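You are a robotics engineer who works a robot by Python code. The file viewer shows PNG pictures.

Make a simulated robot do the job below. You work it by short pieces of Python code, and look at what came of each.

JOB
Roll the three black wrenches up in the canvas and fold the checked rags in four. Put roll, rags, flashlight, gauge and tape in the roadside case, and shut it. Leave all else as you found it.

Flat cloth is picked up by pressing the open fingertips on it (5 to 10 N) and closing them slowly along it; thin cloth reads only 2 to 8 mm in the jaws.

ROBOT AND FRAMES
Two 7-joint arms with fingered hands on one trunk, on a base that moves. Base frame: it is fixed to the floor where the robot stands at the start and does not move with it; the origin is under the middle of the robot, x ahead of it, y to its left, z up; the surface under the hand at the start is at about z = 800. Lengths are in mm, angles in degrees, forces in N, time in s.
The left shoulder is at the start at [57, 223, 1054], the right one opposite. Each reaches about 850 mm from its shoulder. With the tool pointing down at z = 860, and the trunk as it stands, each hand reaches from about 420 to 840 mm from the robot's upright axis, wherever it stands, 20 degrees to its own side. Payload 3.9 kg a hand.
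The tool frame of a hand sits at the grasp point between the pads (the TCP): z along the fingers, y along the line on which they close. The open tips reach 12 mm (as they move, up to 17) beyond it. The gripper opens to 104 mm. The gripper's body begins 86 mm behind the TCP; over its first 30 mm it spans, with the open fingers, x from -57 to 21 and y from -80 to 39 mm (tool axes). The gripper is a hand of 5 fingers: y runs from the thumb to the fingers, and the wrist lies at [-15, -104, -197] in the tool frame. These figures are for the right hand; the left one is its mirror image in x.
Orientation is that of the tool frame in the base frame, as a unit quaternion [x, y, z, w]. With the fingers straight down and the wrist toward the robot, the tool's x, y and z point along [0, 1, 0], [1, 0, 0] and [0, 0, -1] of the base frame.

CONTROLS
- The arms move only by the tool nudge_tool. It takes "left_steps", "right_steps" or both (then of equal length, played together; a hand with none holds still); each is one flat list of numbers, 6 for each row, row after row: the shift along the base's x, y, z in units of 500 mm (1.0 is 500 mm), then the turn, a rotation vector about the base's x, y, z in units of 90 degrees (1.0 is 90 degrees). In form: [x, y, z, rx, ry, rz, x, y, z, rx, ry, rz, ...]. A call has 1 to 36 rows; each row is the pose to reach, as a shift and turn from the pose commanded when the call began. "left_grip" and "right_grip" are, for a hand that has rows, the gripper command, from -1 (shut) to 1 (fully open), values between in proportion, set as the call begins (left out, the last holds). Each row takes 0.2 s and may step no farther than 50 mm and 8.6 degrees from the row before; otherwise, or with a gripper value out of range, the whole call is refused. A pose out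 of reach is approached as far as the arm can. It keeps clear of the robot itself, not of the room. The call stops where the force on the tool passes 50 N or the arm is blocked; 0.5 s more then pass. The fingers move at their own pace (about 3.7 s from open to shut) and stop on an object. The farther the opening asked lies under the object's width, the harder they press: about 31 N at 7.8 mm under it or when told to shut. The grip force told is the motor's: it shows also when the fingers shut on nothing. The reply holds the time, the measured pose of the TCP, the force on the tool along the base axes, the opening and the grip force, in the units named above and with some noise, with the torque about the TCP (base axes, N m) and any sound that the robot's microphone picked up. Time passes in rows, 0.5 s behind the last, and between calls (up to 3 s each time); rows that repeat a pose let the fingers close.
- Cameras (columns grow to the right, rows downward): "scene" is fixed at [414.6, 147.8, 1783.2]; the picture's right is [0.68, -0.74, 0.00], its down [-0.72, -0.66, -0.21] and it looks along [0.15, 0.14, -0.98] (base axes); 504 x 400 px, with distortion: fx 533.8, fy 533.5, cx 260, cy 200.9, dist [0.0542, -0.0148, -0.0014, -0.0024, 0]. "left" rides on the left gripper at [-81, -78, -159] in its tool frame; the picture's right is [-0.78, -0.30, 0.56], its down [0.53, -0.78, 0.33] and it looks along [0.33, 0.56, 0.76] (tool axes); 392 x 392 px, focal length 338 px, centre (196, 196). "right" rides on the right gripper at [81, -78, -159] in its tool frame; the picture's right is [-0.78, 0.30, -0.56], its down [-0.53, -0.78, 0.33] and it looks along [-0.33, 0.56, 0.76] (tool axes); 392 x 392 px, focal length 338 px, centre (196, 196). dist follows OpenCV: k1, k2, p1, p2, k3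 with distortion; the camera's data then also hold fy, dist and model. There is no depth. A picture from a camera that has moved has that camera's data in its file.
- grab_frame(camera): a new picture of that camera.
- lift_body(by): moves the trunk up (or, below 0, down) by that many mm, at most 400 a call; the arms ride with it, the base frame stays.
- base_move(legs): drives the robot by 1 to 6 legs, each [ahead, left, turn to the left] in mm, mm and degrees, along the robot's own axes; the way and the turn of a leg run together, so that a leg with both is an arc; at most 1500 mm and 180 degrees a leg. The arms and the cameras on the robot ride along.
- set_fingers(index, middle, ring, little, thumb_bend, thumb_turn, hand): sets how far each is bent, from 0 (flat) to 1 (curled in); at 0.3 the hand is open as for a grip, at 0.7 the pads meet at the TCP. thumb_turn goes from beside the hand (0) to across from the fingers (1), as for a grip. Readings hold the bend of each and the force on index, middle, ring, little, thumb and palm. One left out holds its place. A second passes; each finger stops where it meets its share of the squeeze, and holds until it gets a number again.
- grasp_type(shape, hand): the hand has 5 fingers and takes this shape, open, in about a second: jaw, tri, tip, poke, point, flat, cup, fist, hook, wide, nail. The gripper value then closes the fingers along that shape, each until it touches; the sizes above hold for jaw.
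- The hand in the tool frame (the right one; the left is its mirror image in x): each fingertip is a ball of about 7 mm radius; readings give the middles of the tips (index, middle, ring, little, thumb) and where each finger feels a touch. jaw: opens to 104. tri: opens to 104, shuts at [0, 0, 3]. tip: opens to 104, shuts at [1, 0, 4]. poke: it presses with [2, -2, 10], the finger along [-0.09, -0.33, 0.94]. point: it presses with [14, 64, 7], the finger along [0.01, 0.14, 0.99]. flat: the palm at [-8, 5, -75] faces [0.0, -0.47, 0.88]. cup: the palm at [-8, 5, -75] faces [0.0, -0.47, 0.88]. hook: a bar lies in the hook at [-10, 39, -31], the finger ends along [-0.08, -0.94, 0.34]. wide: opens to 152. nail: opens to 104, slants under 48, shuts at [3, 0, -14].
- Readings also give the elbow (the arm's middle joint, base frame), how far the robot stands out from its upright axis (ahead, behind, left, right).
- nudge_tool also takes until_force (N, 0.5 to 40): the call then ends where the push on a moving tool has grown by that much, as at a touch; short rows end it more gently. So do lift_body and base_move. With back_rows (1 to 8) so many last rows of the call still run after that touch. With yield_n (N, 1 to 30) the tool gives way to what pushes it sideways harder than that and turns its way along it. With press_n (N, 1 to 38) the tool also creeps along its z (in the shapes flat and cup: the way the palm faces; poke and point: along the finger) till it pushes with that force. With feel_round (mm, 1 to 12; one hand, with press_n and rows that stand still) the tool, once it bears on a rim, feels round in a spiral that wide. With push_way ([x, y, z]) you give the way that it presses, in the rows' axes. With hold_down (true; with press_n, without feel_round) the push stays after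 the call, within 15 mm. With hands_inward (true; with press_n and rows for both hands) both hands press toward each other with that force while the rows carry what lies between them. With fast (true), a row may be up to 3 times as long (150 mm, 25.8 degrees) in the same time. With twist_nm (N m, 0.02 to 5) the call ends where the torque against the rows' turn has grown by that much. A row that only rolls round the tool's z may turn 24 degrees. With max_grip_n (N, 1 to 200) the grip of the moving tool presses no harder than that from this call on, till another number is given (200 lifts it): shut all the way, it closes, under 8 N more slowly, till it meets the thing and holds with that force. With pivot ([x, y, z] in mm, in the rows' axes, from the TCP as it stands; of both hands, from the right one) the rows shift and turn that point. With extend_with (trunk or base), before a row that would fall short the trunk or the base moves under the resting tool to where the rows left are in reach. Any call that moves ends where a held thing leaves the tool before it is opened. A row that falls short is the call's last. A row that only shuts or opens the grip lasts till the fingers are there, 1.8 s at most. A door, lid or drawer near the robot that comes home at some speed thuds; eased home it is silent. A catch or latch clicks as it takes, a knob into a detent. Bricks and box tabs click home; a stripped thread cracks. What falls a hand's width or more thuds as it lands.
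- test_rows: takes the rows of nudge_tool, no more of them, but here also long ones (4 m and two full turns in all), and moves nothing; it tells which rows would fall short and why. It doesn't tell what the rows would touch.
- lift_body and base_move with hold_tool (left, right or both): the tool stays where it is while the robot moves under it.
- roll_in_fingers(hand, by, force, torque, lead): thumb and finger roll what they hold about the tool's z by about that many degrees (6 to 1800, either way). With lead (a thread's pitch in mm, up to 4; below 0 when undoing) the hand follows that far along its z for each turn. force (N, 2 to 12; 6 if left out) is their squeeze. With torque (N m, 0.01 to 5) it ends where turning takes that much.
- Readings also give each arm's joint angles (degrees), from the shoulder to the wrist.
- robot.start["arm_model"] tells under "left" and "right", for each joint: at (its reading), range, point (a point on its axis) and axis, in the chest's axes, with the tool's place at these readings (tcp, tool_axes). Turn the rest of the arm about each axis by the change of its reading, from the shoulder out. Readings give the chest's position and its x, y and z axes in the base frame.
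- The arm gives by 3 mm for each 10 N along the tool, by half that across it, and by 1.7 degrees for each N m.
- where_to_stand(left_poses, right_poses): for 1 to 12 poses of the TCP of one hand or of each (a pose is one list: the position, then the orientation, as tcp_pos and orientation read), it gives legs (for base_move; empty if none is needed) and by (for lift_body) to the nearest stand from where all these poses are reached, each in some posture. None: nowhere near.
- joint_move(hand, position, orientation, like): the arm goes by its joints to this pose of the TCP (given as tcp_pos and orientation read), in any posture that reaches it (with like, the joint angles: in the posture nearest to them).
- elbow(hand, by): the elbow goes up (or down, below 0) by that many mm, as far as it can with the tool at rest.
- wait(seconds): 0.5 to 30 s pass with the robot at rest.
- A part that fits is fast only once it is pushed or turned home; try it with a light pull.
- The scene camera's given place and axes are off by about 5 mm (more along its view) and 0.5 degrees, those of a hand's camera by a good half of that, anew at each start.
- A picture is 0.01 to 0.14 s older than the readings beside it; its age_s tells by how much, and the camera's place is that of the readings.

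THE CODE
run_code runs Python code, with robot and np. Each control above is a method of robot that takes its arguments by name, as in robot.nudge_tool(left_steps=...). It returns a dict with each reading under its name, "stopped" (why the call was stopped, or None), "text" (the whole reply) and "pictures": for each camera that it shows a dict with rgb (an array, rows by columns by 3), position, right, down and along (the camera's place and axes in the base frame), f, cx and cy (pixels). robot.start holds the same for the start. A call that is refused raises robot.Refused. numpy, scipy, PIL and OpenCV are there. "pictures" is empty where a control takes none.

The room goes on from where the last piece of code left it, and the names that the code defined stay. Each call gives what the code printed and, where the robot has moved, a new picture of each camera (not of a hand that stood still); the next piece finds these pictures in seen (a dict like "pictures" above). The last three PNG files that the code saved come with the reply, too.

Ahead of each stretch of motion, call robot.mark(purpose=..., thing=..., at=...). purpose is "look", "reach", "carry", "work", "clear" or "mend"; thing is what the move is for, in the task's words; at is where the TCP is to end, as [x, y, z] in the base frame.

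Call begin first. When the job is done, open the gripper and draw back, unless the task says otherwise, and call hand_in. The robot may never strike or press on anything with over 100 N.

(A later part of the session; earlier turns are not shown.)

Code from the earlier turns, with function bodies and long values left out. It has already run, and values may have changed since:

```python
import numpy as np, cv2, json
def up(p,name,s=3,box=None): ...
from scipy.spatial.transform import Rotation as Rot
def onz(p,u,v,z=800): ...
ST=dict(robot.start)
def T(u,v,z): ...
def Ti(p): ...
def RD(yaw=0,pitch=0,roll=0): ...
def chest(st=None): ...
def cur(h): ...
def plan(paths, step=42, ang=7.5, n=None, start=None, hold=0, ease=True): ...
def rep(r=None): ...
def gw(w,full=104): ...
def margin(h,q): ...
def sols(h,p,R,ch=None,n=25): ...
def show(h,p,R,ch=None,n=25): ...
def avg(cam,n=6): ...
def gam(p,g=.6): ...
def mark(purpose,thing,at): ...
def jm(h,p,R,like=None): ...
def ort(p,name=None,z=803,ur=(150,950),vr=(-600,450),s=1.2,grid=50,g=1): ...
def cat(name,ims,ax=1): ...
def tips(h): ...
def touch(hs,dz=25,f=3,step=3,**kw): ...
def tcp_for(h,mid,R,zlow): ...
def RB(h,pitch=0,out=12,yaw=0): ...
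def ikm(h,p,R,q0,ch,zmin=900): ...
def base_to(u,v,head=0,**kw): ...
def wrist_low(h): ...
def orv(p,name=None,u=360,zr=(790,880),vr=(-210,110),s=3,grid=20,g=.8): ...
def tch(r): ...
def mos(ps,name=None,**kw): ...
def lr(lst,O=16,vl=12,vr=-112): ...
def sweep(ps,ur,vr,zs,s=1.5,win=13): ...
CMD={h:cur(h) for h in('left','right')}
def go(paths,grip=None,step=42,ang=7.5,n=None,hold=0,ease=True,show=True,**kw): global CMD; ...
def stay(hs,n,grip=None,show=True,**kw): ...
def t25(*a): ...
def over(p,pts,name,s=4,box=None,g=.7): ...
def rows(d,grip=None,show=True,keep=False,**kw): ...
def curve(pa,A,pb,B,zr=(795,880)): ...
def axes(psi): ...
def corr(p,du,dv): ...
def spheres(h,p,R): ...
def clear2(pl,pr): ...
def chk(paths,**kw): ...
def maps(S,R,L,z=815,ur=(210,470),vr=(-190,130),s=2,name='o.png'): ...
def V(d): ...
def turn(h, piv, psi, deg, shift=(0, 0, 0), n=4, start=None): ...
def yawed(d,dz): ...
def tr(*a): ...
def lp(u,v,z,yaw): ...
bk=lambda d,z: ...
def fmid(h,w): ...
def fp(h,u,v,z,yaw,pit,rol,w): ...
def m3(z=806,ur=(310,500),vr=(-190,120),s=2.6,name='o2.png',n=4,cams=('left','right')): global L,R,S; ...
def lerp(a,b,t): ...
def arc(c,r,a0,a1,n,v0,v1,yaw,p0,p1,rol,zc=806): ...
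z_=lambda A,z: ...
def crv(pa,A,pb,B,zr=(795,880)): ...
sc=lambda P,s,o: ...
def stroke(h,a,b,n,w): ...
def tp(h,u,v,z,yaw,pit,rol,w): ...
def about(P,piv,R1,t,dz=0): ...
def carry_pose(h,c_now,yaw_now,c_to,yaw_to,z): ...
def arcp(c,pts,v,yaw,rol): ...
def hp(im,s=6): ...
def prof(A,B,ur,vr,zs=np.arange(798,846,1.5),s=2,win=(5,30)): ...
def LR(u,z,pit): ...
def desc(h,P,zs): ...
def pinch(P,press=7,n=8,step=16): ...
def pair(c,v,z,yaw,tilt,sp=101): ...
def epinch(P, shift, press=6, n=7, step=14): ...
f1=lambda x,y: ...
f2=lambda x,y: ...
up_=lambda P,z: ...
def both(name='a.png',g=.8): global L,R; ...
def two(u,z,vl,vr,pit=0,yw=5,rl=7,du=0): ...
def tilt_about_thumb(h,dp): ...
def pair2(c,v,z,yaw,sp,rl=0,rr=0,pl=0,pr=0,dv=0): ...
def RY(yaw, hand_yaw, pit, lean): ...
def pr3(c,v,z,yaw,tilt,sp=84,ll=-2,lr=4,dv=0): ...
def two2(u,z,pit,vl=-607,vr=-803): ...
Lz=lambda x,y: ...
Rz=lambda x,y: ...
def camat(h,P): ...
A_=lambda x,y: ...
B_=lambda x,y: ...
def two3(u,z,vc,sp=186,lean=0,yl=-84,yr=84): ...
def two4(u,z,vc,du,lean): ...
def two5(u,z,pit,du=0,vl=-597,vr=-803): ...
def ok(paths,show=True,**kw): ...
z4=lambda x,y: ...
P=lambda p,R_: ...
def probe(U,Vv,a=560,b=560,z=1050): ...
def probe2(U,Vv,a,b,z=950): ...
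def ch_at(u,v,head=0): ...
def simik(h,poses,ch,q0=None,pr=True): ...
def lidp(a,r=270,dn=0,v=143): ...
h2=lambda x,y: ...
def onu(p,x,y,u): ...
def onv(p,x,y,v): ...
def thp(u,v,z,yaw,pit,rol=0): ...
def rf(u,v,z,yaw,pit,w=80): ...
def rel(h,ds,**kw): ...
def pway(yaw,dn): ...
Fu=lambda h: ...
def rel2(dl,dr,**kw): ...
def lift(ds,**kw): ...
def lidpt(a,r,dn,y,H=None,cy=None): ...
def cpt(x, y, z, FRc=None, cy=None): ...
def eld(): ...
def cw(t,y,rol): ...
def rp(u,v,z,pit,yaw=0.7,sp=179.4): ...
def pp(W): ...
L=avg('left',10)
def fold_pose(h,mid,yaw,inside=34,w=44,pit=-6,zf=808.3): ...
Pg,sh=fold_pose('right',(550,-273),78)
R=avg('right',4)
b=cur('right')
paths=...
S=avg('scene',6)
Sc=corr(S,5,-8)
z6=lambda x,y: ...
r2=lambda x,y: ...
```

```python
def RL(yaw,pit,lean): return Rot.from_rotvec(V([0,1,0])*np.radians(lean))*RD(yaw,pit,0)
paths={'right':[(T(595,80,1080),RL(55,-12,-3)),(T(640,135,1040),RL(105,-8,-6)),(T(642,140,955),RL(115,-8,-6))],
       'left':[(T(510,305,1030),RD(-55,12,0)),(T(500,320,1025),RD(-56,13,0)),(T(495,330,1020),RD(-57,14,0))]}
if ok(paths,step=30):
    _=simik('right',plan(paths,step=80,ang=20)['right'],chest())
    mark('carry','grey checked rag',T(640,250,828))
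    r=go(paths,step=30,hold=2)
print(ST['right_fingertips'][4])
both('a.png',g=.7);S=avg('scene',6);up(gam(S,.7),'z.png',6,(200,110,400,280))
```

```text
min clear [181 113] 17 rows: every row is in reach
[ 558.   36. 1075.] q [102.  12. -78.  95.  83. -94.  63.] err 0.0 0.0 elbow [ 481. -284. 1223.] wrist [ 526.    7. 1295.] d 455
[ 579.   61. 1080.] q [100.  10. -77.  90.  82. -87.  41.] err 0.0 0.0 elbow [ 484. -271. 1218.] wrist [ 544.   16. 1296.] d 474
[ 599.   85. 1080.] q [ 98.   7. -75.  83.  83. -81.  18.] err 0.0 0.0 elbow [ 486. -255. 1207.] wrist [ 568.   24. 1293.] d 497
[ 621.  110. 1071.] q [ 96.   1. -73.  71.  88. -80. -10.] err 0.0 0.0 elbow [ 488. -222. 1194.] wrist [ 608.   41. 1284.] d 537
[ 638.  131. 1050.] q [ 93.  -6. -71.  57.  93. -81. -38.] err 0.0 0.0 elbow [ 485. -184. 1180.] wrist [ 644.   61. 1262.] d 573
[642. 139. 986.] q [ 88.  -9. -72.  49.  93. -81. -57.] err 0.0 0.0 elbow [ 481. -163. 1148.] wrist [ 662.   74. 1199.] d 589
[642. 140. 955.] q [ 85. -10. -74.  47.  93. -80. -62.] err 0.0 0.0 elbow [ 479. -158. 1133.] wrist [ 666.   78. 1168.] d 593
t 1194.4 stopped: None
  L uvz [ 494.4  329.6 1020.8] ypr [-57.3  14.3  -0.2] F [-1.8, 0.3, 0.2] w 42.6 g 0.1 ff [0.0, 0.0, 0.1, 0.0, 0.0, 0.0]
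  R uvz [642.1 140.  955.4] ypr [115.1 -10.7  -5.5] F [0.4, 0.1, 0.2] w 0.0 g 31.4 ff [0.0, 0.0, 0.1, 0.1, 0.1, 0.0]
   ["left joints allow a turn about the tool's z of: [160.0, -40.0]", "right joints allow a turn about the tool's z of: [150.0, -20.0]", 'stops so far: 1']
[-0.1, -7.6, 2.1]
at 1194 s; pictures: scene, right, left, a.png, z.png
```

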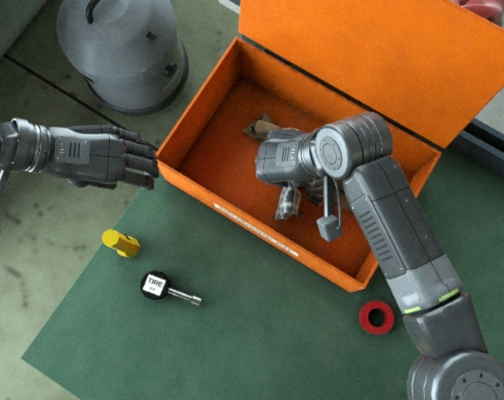

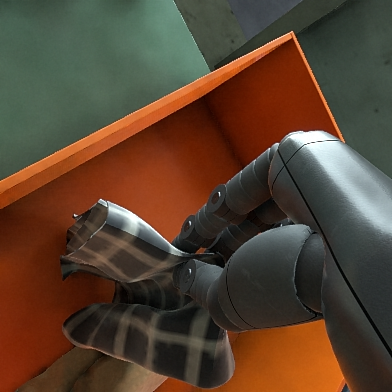

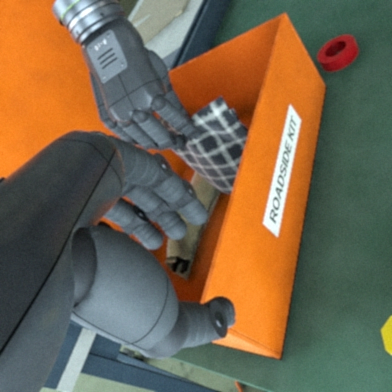

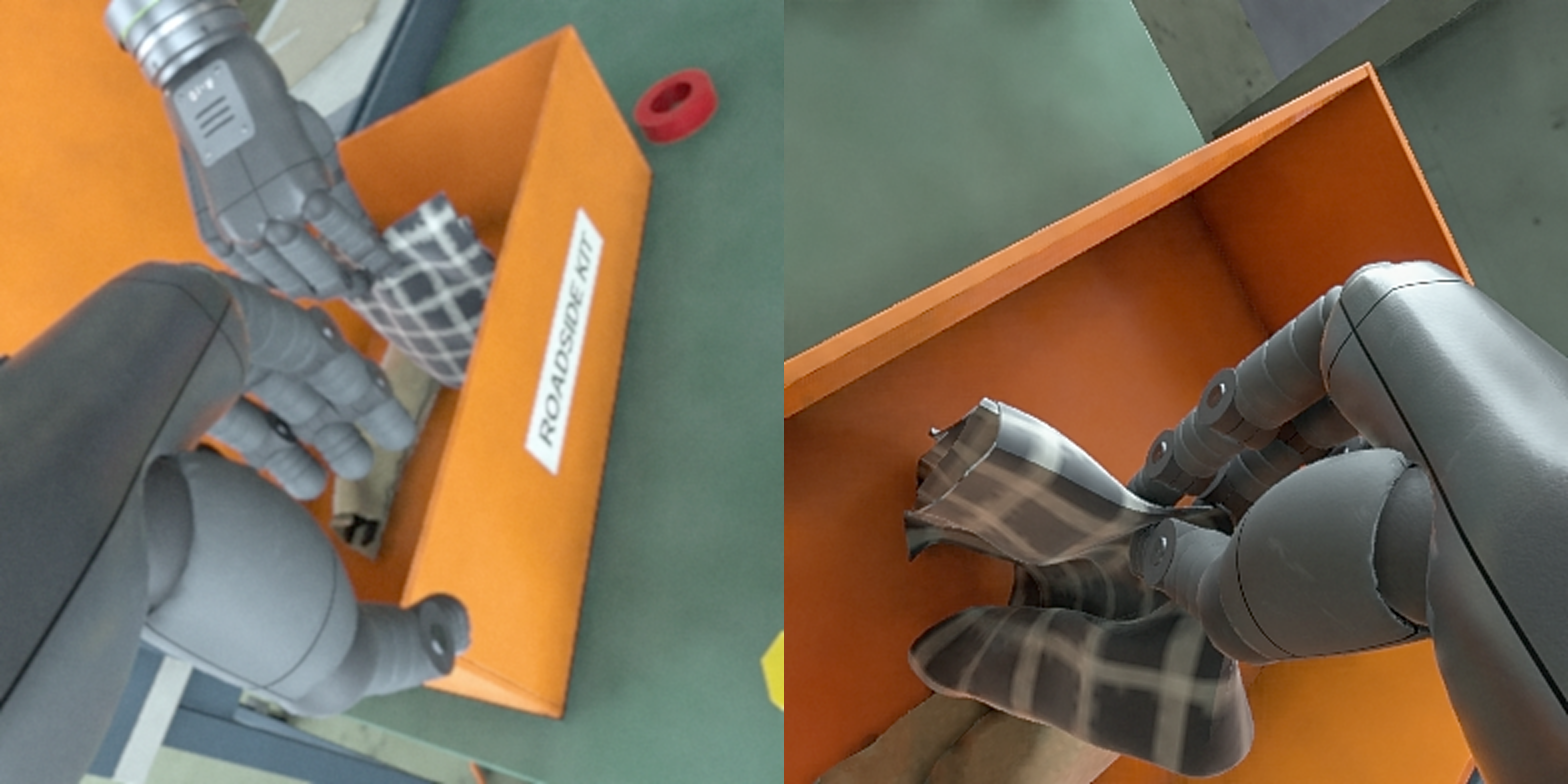

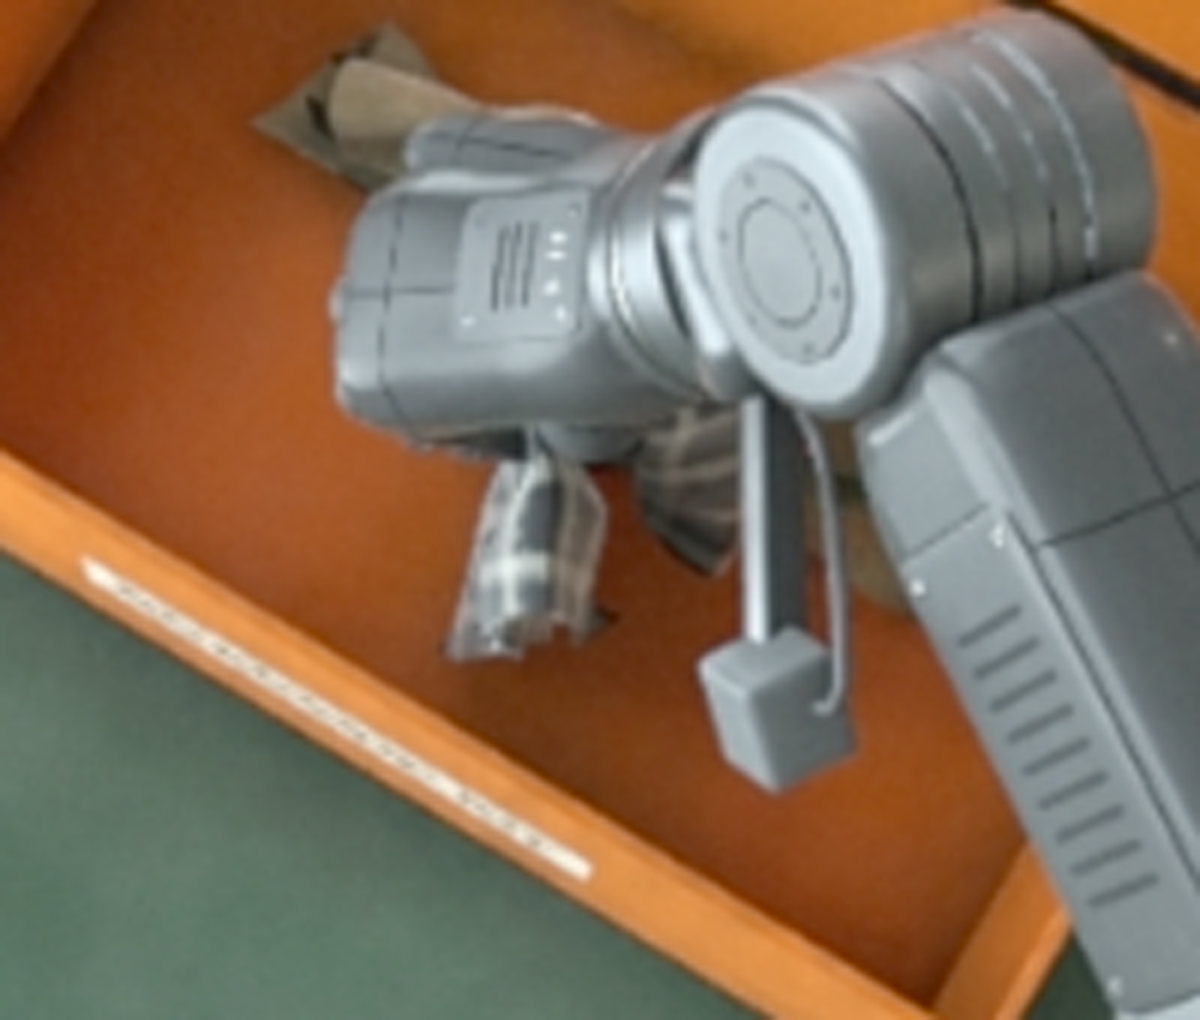

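```python
Sc=corr(S,5,-8)
z6=lambda x,y:(200+(x+.5)/6-.5,110+(y+.5)/6-.5)
print('near wing top',tr((R,*r2(1000,402)),(Sc,*z6(470,650))),tr((R,*r2(1000,402)),(L,*h2(443,193))))
print('near wing low',tr((R,*r2(908,560)),(Sc,*z6(615,622))))
print('far wing low',tr((R,*r2(910,655)),(Sc,*z6(712,573))))
for z in (825,835,850): print(z,'spine',Ti(onz(R,*r2(1015,590),z)).round())
for z in (920,940,960): print(z,'far top',Ti(onz(R,*r2(1225,775),z)).round())
up(gam(R,.6),'a.png',5,(40,170,280,392))
```

```text
near wing top (array([585.8, 120. , 941.5]), [5.2, 5.2]) (array([589.4, 113. , 965.8]), [0.9, 0.9])
near wing low (array([626.5,  92.6, 856.5]), [1.6, 1.6])
far wing low (array([648.8,  74.7, 877.4]), [1.4, 1.4])
825 spine [674. 125. 825.]
835 spine [670. 123. 835.]
850 spine [665. 119. 850.]
920 far top [742. 125. 920.]
940 far top [725. 118. 940.]
960 far top [708. 111. 960.]
at 1194 s; pictures: a.png
```

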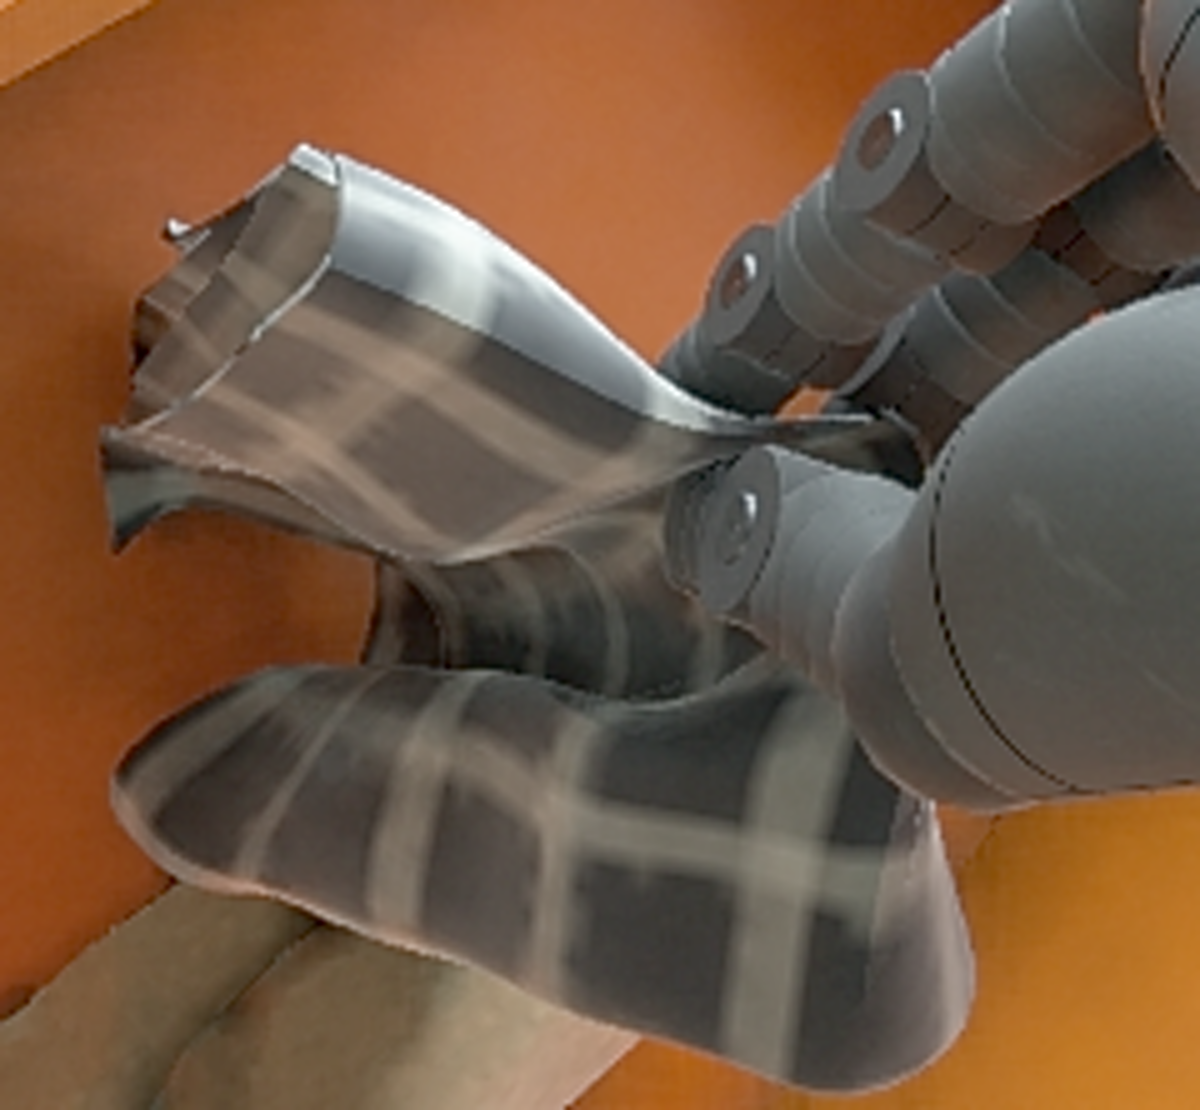

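```python
paths={'right':[(T(627,135,936),RL(115,-10,-6)),(T(628,146,915),RL(115,-14,-7)),(T(635,181,880),RL(114,-20,-9)),(T(642,220,849),RL(110,-20,-11)),(T(646,252,830),RL(105,-16,-12))]}
good=ok(paths,step=18)
_=simik('right',plan(paths,step=40,ang=20)['right'],chest())
if good:
    r=go(paths,step=18,hold=1)
    print(ST['right_fingertips'][4],Fu('right'))
both('a.png',g=.6);S=avg('scene',6);up(gam(S,.6),'z.png',6,(160,90,360,260))
```

```text
min clear [84 76] 12 rows: right hand would fall short: row 7, 8, 9, 10, 11, 12 (row 7: joint 2 at its end (1 is at the shoulder); short by 7.0 mm and 1.0 degrees; no clear posture reaches the last pose from here; it does with the base 71.0 mm ahead and 71.0 to the left; it does with the tool turned by [26.0, -10.0, 11.0] degrees about the base axes; with extend_with the robot looks for a place from which the rows are in reach)
[628. 135. 939.] q [ 90.  -7. -89.  55. 105. -71. -58.] err 0.0 0.0 elbow [ 484. -177. 1157.] wrist [ 648.   78. 1154.] d 578
[629. 152. 907.] q [ 89. -13. -94.  49. 101. -70. -56.] err 0.0 0.0 elbow [ 476. -143. 1150.] wrist [ 635.  115. 1127.] d 589
[635. 179. 881.] q [ 85. -21. -90.  39.  90. -71. -56.] err 2.4 0.3 elbow [ 457.  -98. 1128.] wrist [ 625.  154. 1104.] d 607
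[640. 208. 858.] q [ 81. -21. -90.  41.  84. -66. -51.] err 18.7 2.6 elbow [ 455.  -98. 1111.] wrist [ 610.  160. 1080.] d 604
[645. 239. 837.] q [ 78. -21. -90.  42.  81. -60. -46.] err 32.8 4.3 elbow [ 451.  -98. 1096.] wrist [ 601.  163. 1058.] d 602
[646. 252. 830.] q [ 77. -21. -90.  42.  80. -57. -45.] err 37.8 4.9 elbow [ 450.  -98. 1090.] wrist [ 599.  163. 1050.] d 602
at 1194 s; pictures: scene, a.png, z.png
```

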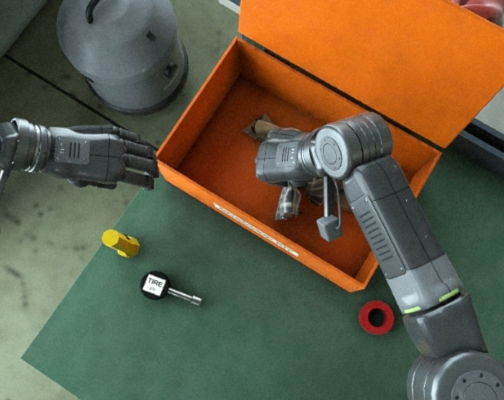

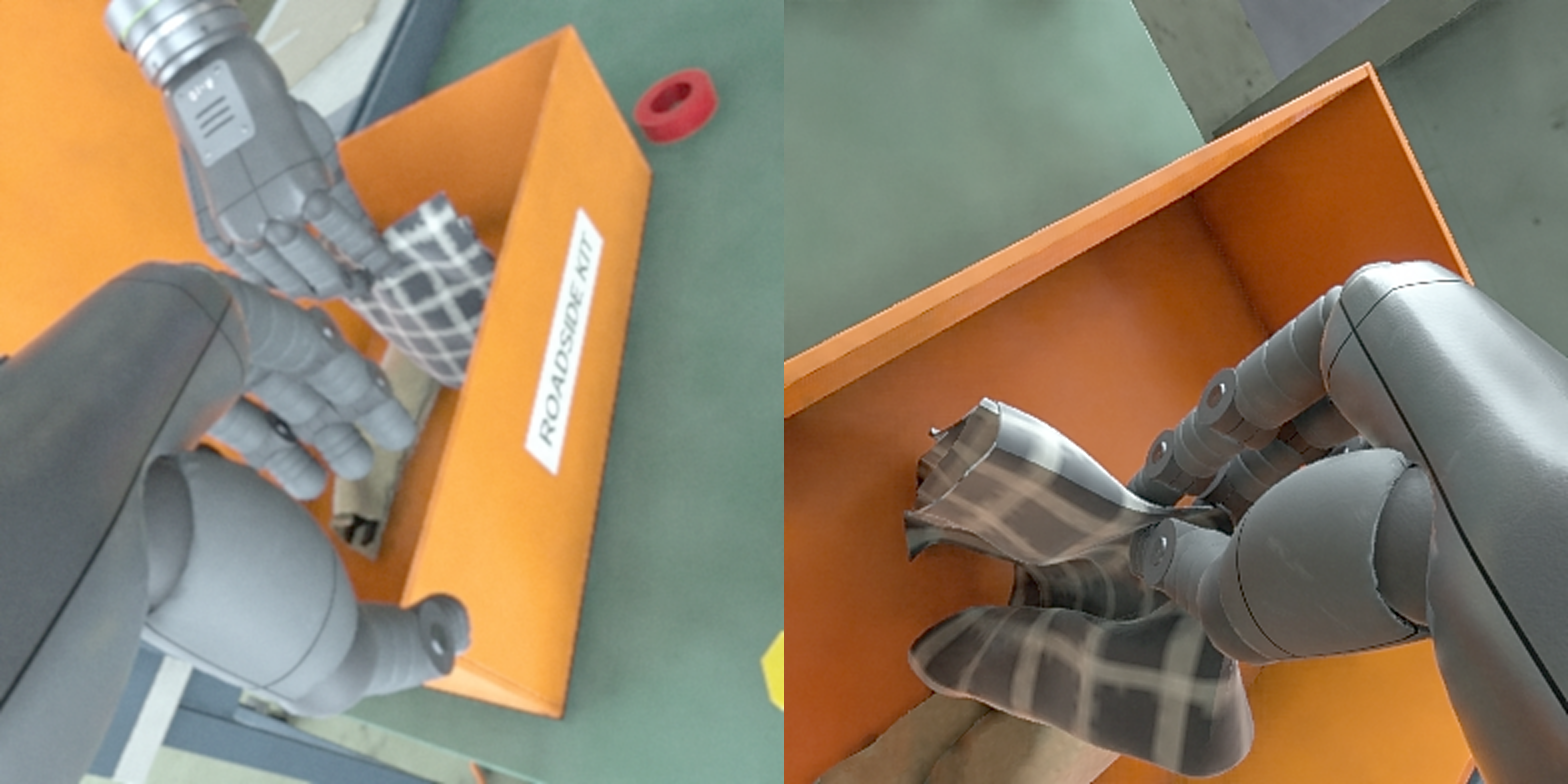

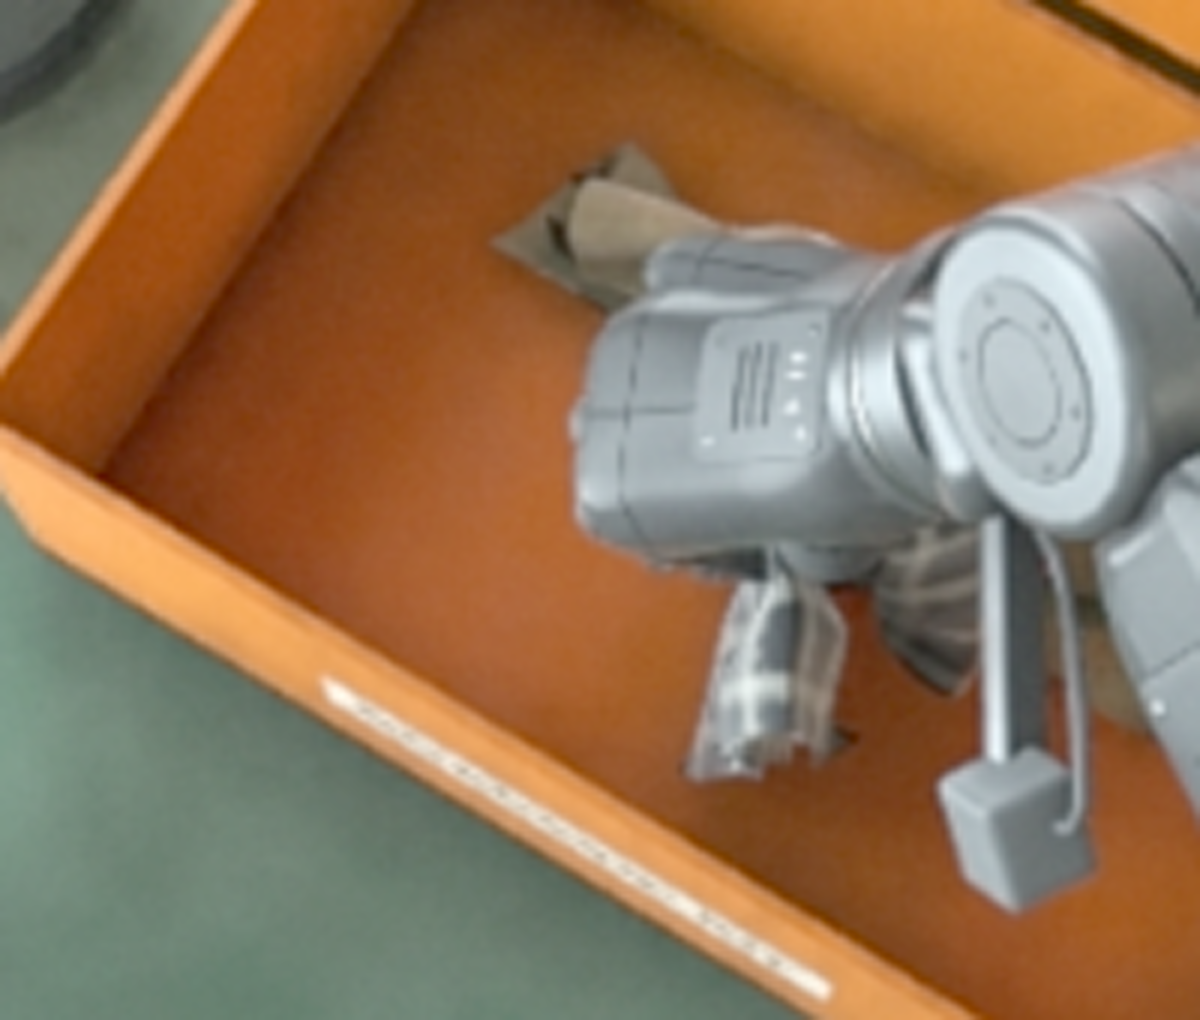

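```python
paths={'right':[(T(634,75,950),RL(115,-8,-5)),(T(627,46,936),RL(115,-10,-4)),(T(628,54,915),RL(115,-14,-4)),(T(634,88,880),RL(114,-20,-5)),(T(640,127,849),RL(110,-22,-7)),(T(643,160,830),RL(104,-22,-8))]}
good=ok(paths,step=20)
_=simik('right',plan(paths,step=60,ang=20)['right'],chest())
if good:
    mark('carry','grey checked rag',paths['right'][-1][0])
    r=go(paths,step=20,hold=1)
    print(ST['right_fingertips'][4],Fu('right'))
both('a.png',g=.6);S=avg('scene',6);up(gam(S,.6),'z.png',6,(200,110,400,280))
```

```text
min clear [146 128] 15 rows: every row is in reach
[639. 108. 954.] q [ 91.  -2. -87.  56. 107. -73. -61.] err 0.0 0.0 elbow [ 488. -200. 1161.] wrist [ 664.   46. 1167.] d 575
[630.  58. 945.] q [ 90.   7. -88.  67. 107. -73. -59.] err 0.0 0.0 elbow [ 489. -253. 1156.] wrist [ 658.   -1. 1159.] d 548
[629.  62. 904.] q [ 89.   3. -93.  66. 102. -71. -56.] err 0.0 0.0 elbow [ 489. -233. 1148.] wrist [ 646.   25. 1124.] d 551
[636. 100. 870.] q [ 87.  -7. -97.  56.  97. -69. -53.] err 0.0 0.0 elbow [ 483. -177. 1136.] wrist [ 639.   79. 1092.] d 576
[642. 142. 840.] q [ 84. -17. -99.  42.  95. -66. -50.] err 0.0 0.0 elbow [ 466. -121. 1119.] wrist [ 634.  125. 1062.] d 602
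[643. 160. 830.] q [ 80. -21. -94.  35.  87. -67. -49.] err 0.1 0.0 elbow [ 453.  -98. 1103.] wrist [ 632.  141. 1053.] d 613
t 1197.8 stopped: None
  L uvz [ 493.7  329.2 1020.6] ypr [-57.3  14.3  -0.2] F [-1.5, 0.4, 0.3] w 42.6 g 0.0 ff [0.0, 0.0, 0.0, 0.0, 0.1, 0.1]
  R uvz [642.7 159.7 830.1] ypr [104.  -23.8  -7.3] F [0.5, 0.1, 0.8] w 0.0 g 30.9 ff [0.0, 0.0, 0.1, 0.1, 0.0, 0.1]
   ["right joints allow a turn about the tool's z of: [90.0, 0.0]", 'stops so far: 1']
[-0.1, -7.6, 2.1] [0.5 0.  0.8]
at 1198 s; pictures: scene, right, a.png, z.png
```

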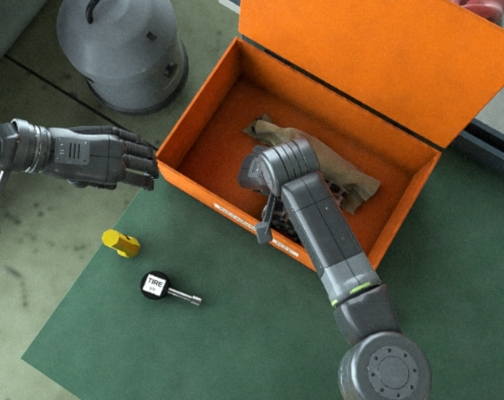

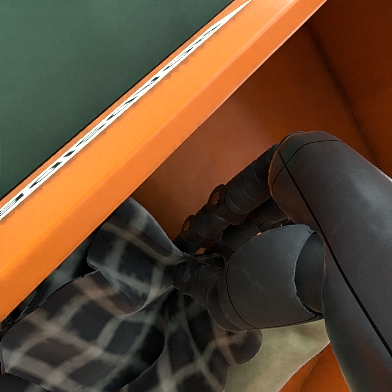

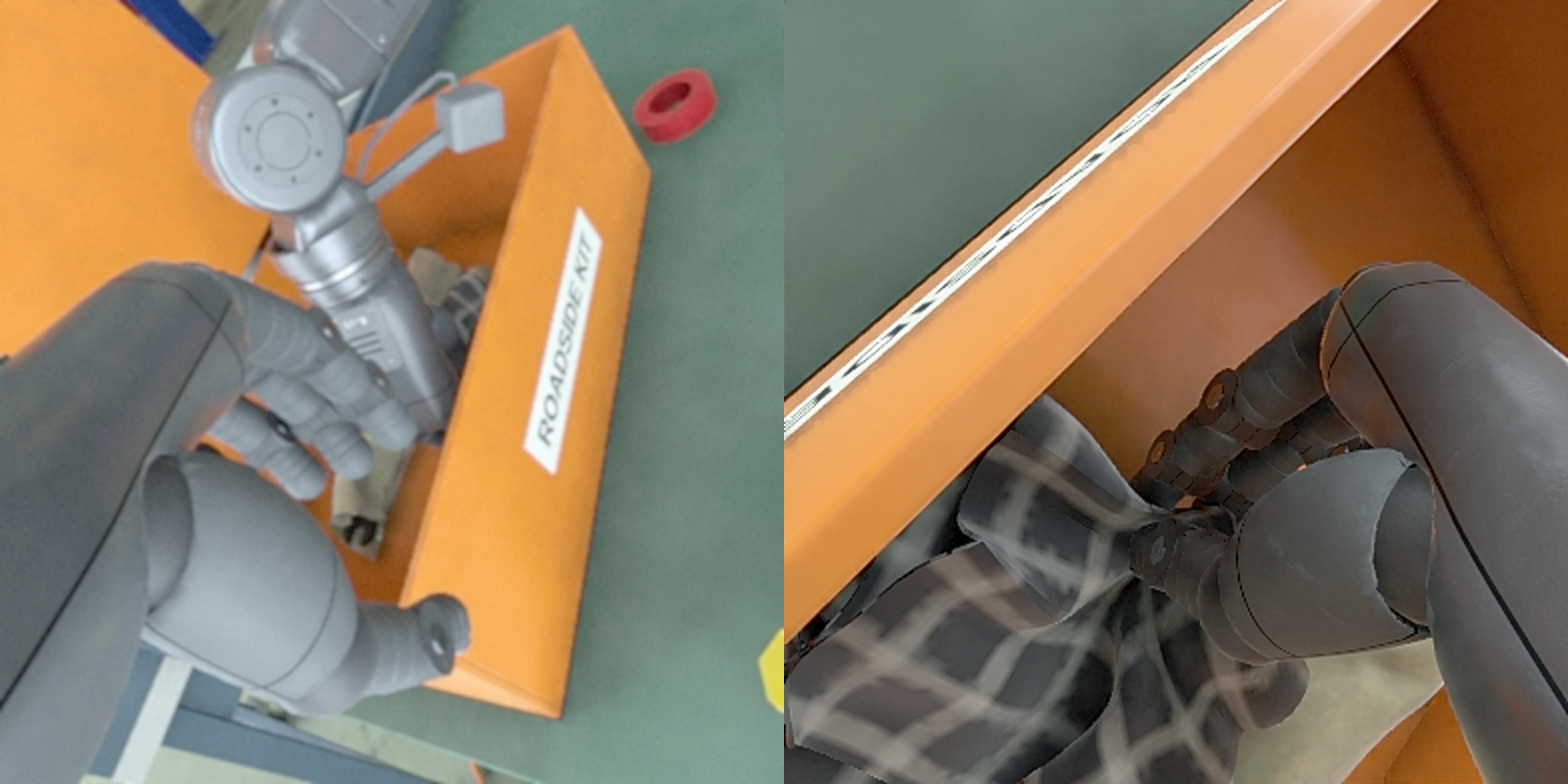

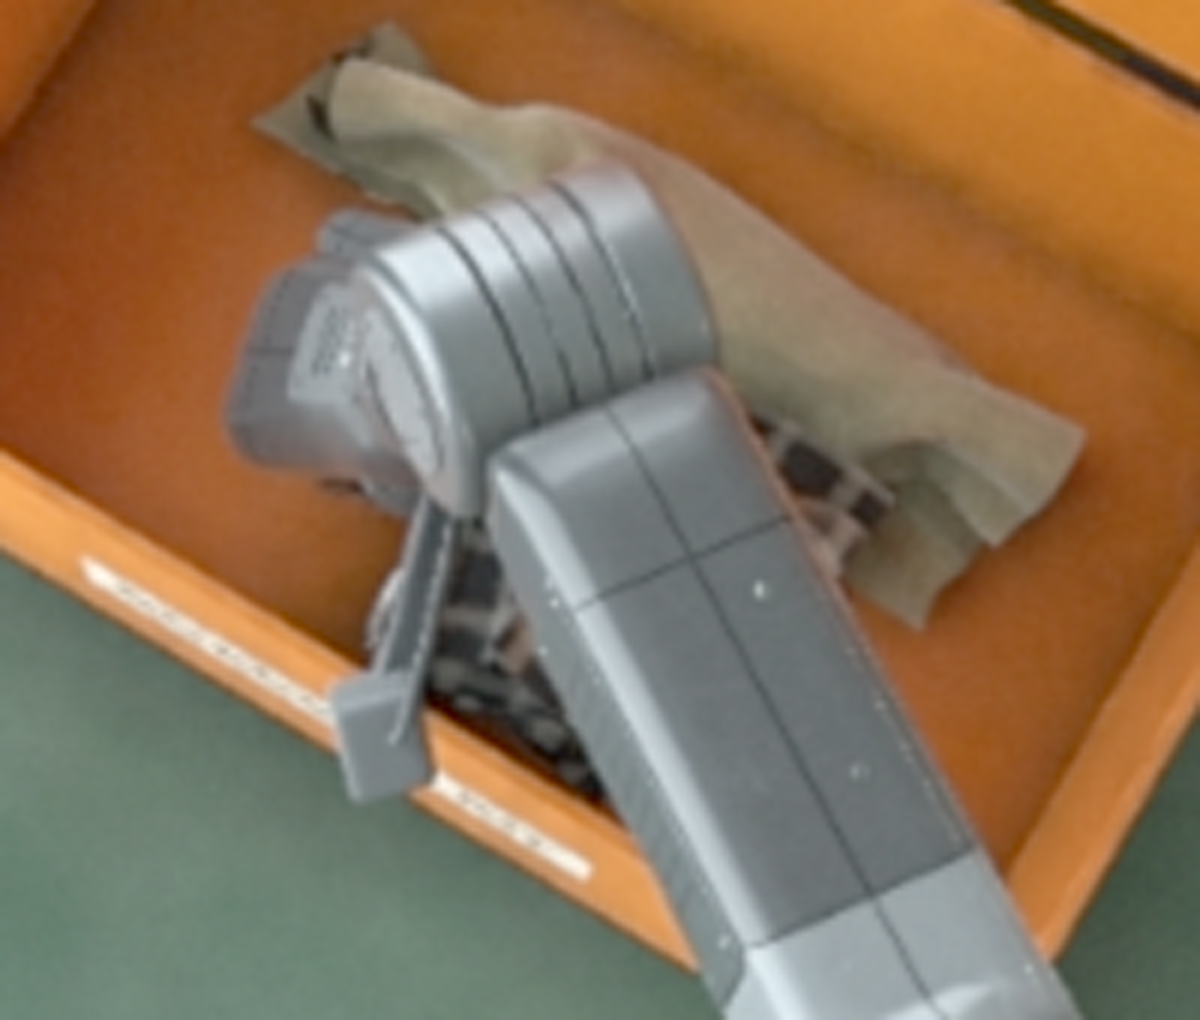

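```python
b=cur('right')
mark('clear','grey checked rag',T(600,-60,1000))
Ws=[(b[0]+V([0,2.5*k,1*k]),RL(104,-22+1.6*k,-8)) for k in range(1,6)]
r=rows({'right':Ws},grip={'right':gw(30)})
paths={'right':[(T(641,174,870),RL(103,-10,-7)),(T(636,130,960),RL(98,-5,-4)),(T(610,-10,1000),RL(88,-2,0))]}
if ok(paths,step=32): r=go(paths,step=32,grip={'right':gw(44)})
both('a.png',g=.6);S=avg('scene',8);Sc=corr(S,5,-8)
cat('o.png',[ort(p_,None,z=815,ur=(550,780),vr=(-20,220),s=3,grid=20,g=.55) for p_ in (R,Sc)],1)
```

```text
t 1199.2 stopped: None
  L uvz [ 493.8  329.2 1020.6] ypr [-57.3  14.3  -0.2] F [-1.7, 0.5, 0.4] w 42.6 g 0.1 ff [0.0, 0.0, 0.1, 0.0, 0.0, 0.0]
  R uvz [643.4 172.2 835. ] ypr [104.3 -16.1  -8.3] F [0.4, 0.2, 0.5] w 31.3 g 0.0 ff [0.0, 0.0, 0.1, 0.0, 0.0, 0.0]
   ["right joints allow a turn about the tool's z of: [100.0, -10.0]", 'stops so far: 1']
min clear [156 125] 11 rows: every row is in reach
t 1201.9 stopped: None
  L uvz [ 493.8  329.4 1020.5] ypr [-57.3  14.3  -0.2] F [-1.8, 0.6, 0.3] w 42.6 g 0.0 ff [0.1, 0.0, 0.0, 0.0, 0.0, 0.0]
  R uvz [ 609.4  -10.  1000.1] ypr [88.3 -1.9  0.3] F [0.2, 0.5, 0.4] w 43.5 g 0.1 ff [0.0, 0.0, 0.1, 0.0, 0.0, 0.0]
   ["right joints allow a turn about the tool's z of: [210.0, -130.0]", 'stops so far: 1']
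at 1202 s; pictures: scene, right, a.png, o.png
```

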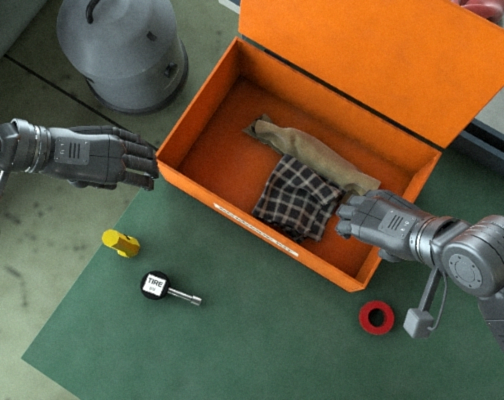

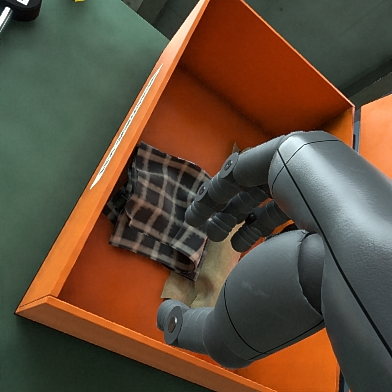

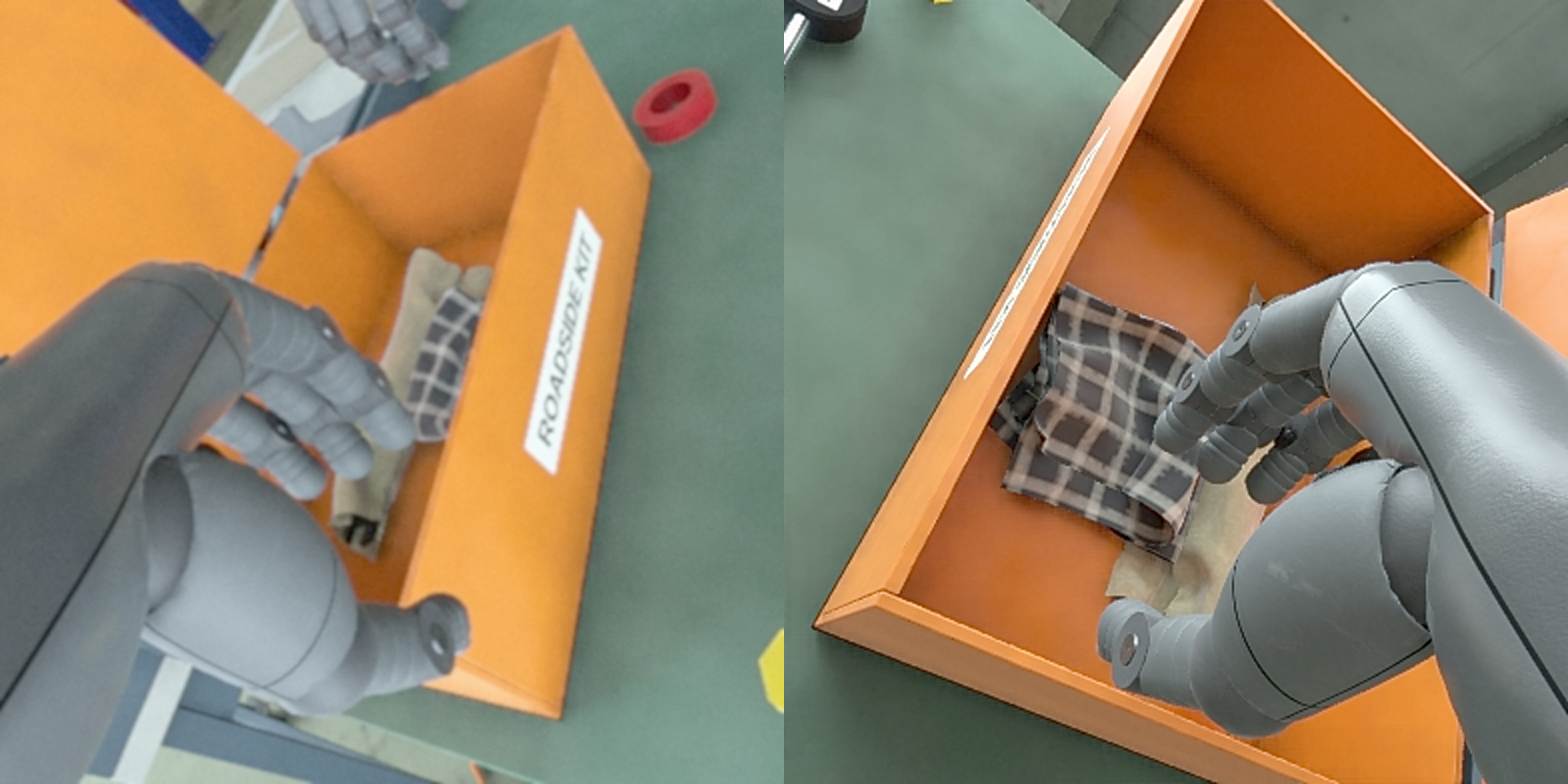

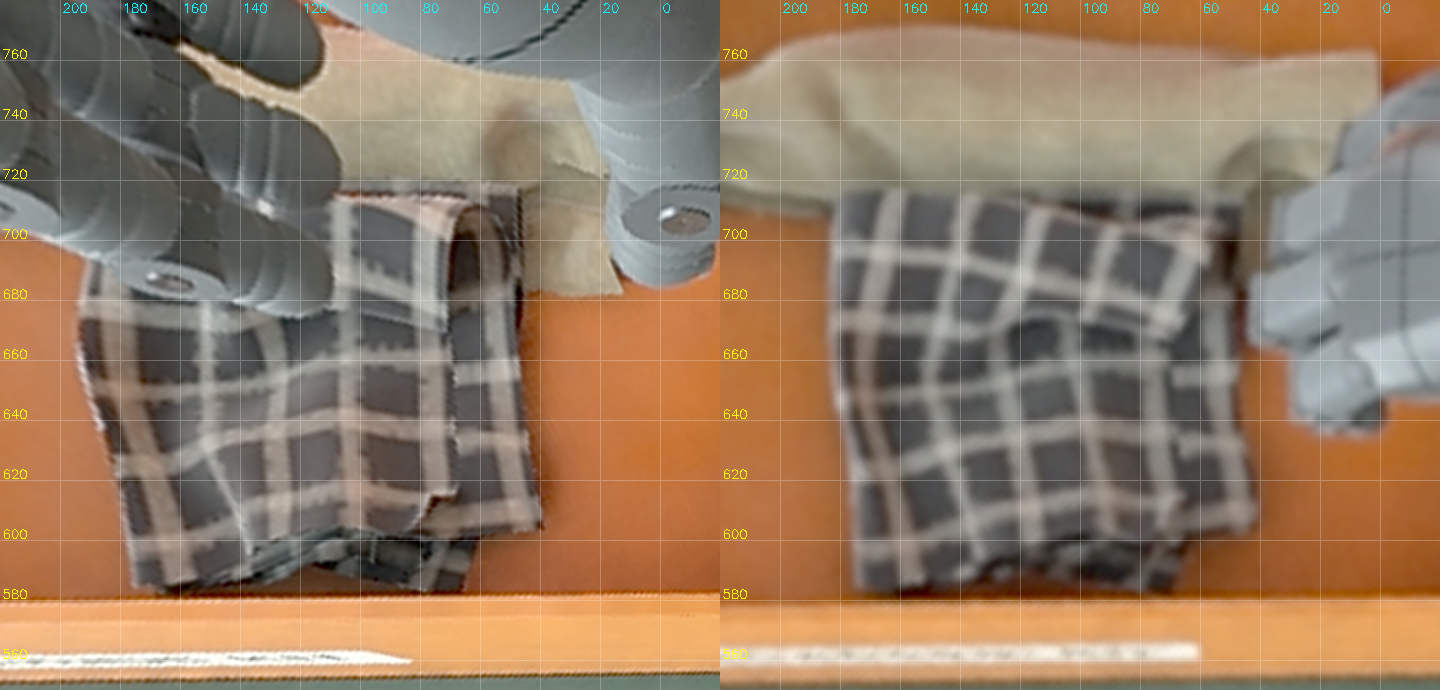

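```python
ch=ch_at(40,-420);d_=T(40-139.9,-420+12.3,0)
st={h:(cur(h)[0]+d_,cur(h)[1]) for h in ('left','right')}
paths={'left':[(T(392,-300,990),RD(-75,5,0)),(T(388,-490,895),RD(-90,-5,0))],'right':[(T(430,-600,980),RD(89,-3,0)),(T(336,-705,895),RD(90,-5,0))]}
pl=plan(paths,start=st,step=100)
for h in pl: _=simik(h,pl[h],ch)
print([clear2(a,b) for a,b in zip(pl['left'],pl['right'])])
```

```text
[ 394. -123. 1019.] q [ 49.  96. -46. 122. 128. -50. -46.] err 0.0 0.0 elbow [  58.  131. 1193.] wrist [ 336.   11. 1189.] d 343
[ 393. -194. 1011.] q [ 56.  82. -46. 127. 110. -56. -28.] err 0.0 0.0 elbow [ 119.  126. 1143.] wrist [ 352.  -64. 1188.] d 319
[ 393. -263.  998.] q [ 62.  67. -52. 129.  98. -63. -16.] err 0.0 0.0 elbow [ 194.   98. 1105.] wrist [ 367. -139. 1182.] d 310
[ 392. -331.  981.] q [ 66.  52. -58. 127.  88. -68.  -8.] err 0.0 0.0 elbow [ 262.   49. 1082.] wrist [ 380. -215. 1172.] d 318
[ 390. -399.  952.] q [ 68.  37. -66. 122.  80. -71.  -4.] err 0.0 0.0 elbow [ 314.  -14. 1063.] wrist [ 391. -294. 1149.] d 343
[ 389. -464.  913.] q [ 68.  24. -73. 112.  74. -71.  -5.] err 0.0 0.0 elbow [ 345.  -82. 1046.] wrist [ 400. -372. 1116.] d 384
[ 388. -490.  895.] q [ 68.  19. -75. 108.  73. -71.  -6.] err 0.0 0.0 elbow [ 352. -111. 1040.] wrist [ 403. -403. 1101.] d 404
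[ 496. -459.  999.] q [ 88.  33. -78.  95. 104. -69. -29.] err 0.0 0.0 elbow [ 345. -806. 1149.] wrist [ 509. -556. 1200.] d 457
[ 471. -520.  994.] q [ 86.  44. -77. 103. 106. -70. -33.] err 0.0 0.0 elbow [ 308. -858. 1145.] wrist [ 484. -616. 1196.] d 425
[ 445. -574.  986.] q [ 84.  54. -76. 109. 108. -71. -37.] err 0.0 0.0 elbow [ 265. -898. 1143.] wrist [ 458. -669. 1188.] d 398
[ 417. -620.  973.] q [ 82.  64. -75. 114. 110. -71. -42.] err 0.0 0.0 elbow [ 220. -928. 1143.] wrist [ 431. -713. 1176.] d 376
[ 385. -661.  947.] q [ 78.  73. -77. 119. 110. -69. -49.] err 0.0 0.0 elbow [ 171. -951. 1144.] wrist [ 399. -752. 1151.] d 356
[ 350. -694.  911.] q [ 73.  82. -80. 123. 110. -64. -56.] err 0.0 0.0 elbow [ 125. -964. 1149.] wrist [ 365. -782. 1116.] d 339
[ 336. -705.  895.] q [ 71.  84. -81. 124. 109. -62. -59.] err 0.0 0.0 elbow [ 109. -967. 1152.] wrist [ 351. -792. 1101.] d 333
[(348, 242), (334, 223), (316, 198), (294, 167), (266, 132), (224, 97), (206, 84)]
at 1202 s; pictures: none, as the robot has not moved
```

```python
mark('reach','red checked rag',T(388,-505,816))
r=base_to(40,-420,0)
if not r['stopped'] and ok(paths):
    r=go(paths)
both('a.png',g=.75)
cat('o.png',[ort(L,None,z=810,ur=(250,490),vr=(-600,-360),s=3,grid=20,g=.75),ort(R,None,z=812,ur=(230,470),vr=(-840,-600),s=3,grid=20,g=.7)],1)
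```

```text
t 1205.1 stopped: None
  L uvz [ 392.5  -78.  1020.5] ypr [-57.2  14.2  -0.2] F [-1.9, 0.6, 0.4] w 42.6 g 0.0 ff [0.0, 0.0, 0.1, 0.1, 0.0, 0.0]
  R uvz [ 509.  -416.6 1000.1] ypr [88.5 -1.9  0.3] F [0.5, 0.3, 0.2] w 43.5 g 0.0 ff [0.1, 0.0, 0.0, 0.0, 0.0, 0.1]
   ['stops so far: 1']
base [  35.5 -417.4] -0.1
min clear [206  84] 12 rows: every row is in reach
t 1208.7 stopped: None
  L uvz [ 387.9 -489.7  895.2] ypr [-90.   -5.    0.3] F [-1.6, 0.6, 0.5] w 42.6 g 0.1 ff [0.0, 0.0, 0.1, 0.0, 0.0, 0.0]
  R uvz [ 336.3 -705.4  894.5] ypr [90.  -5.1  0.1] F [0.4, 0.3, 0.6] w 43.5 g 0.0 ff [0.0, 0.0, 0.1, 0.0, 0.1, 0.0]
   ["left joints allow a turn about the tool's z of: [170.0, -160.0]", "right joints allow a turn about the tool's z of: [50.0, -170.0]", 'stops so far: 1']
at 1209 s; pictures: scene, right, left, a.png, o.png
```

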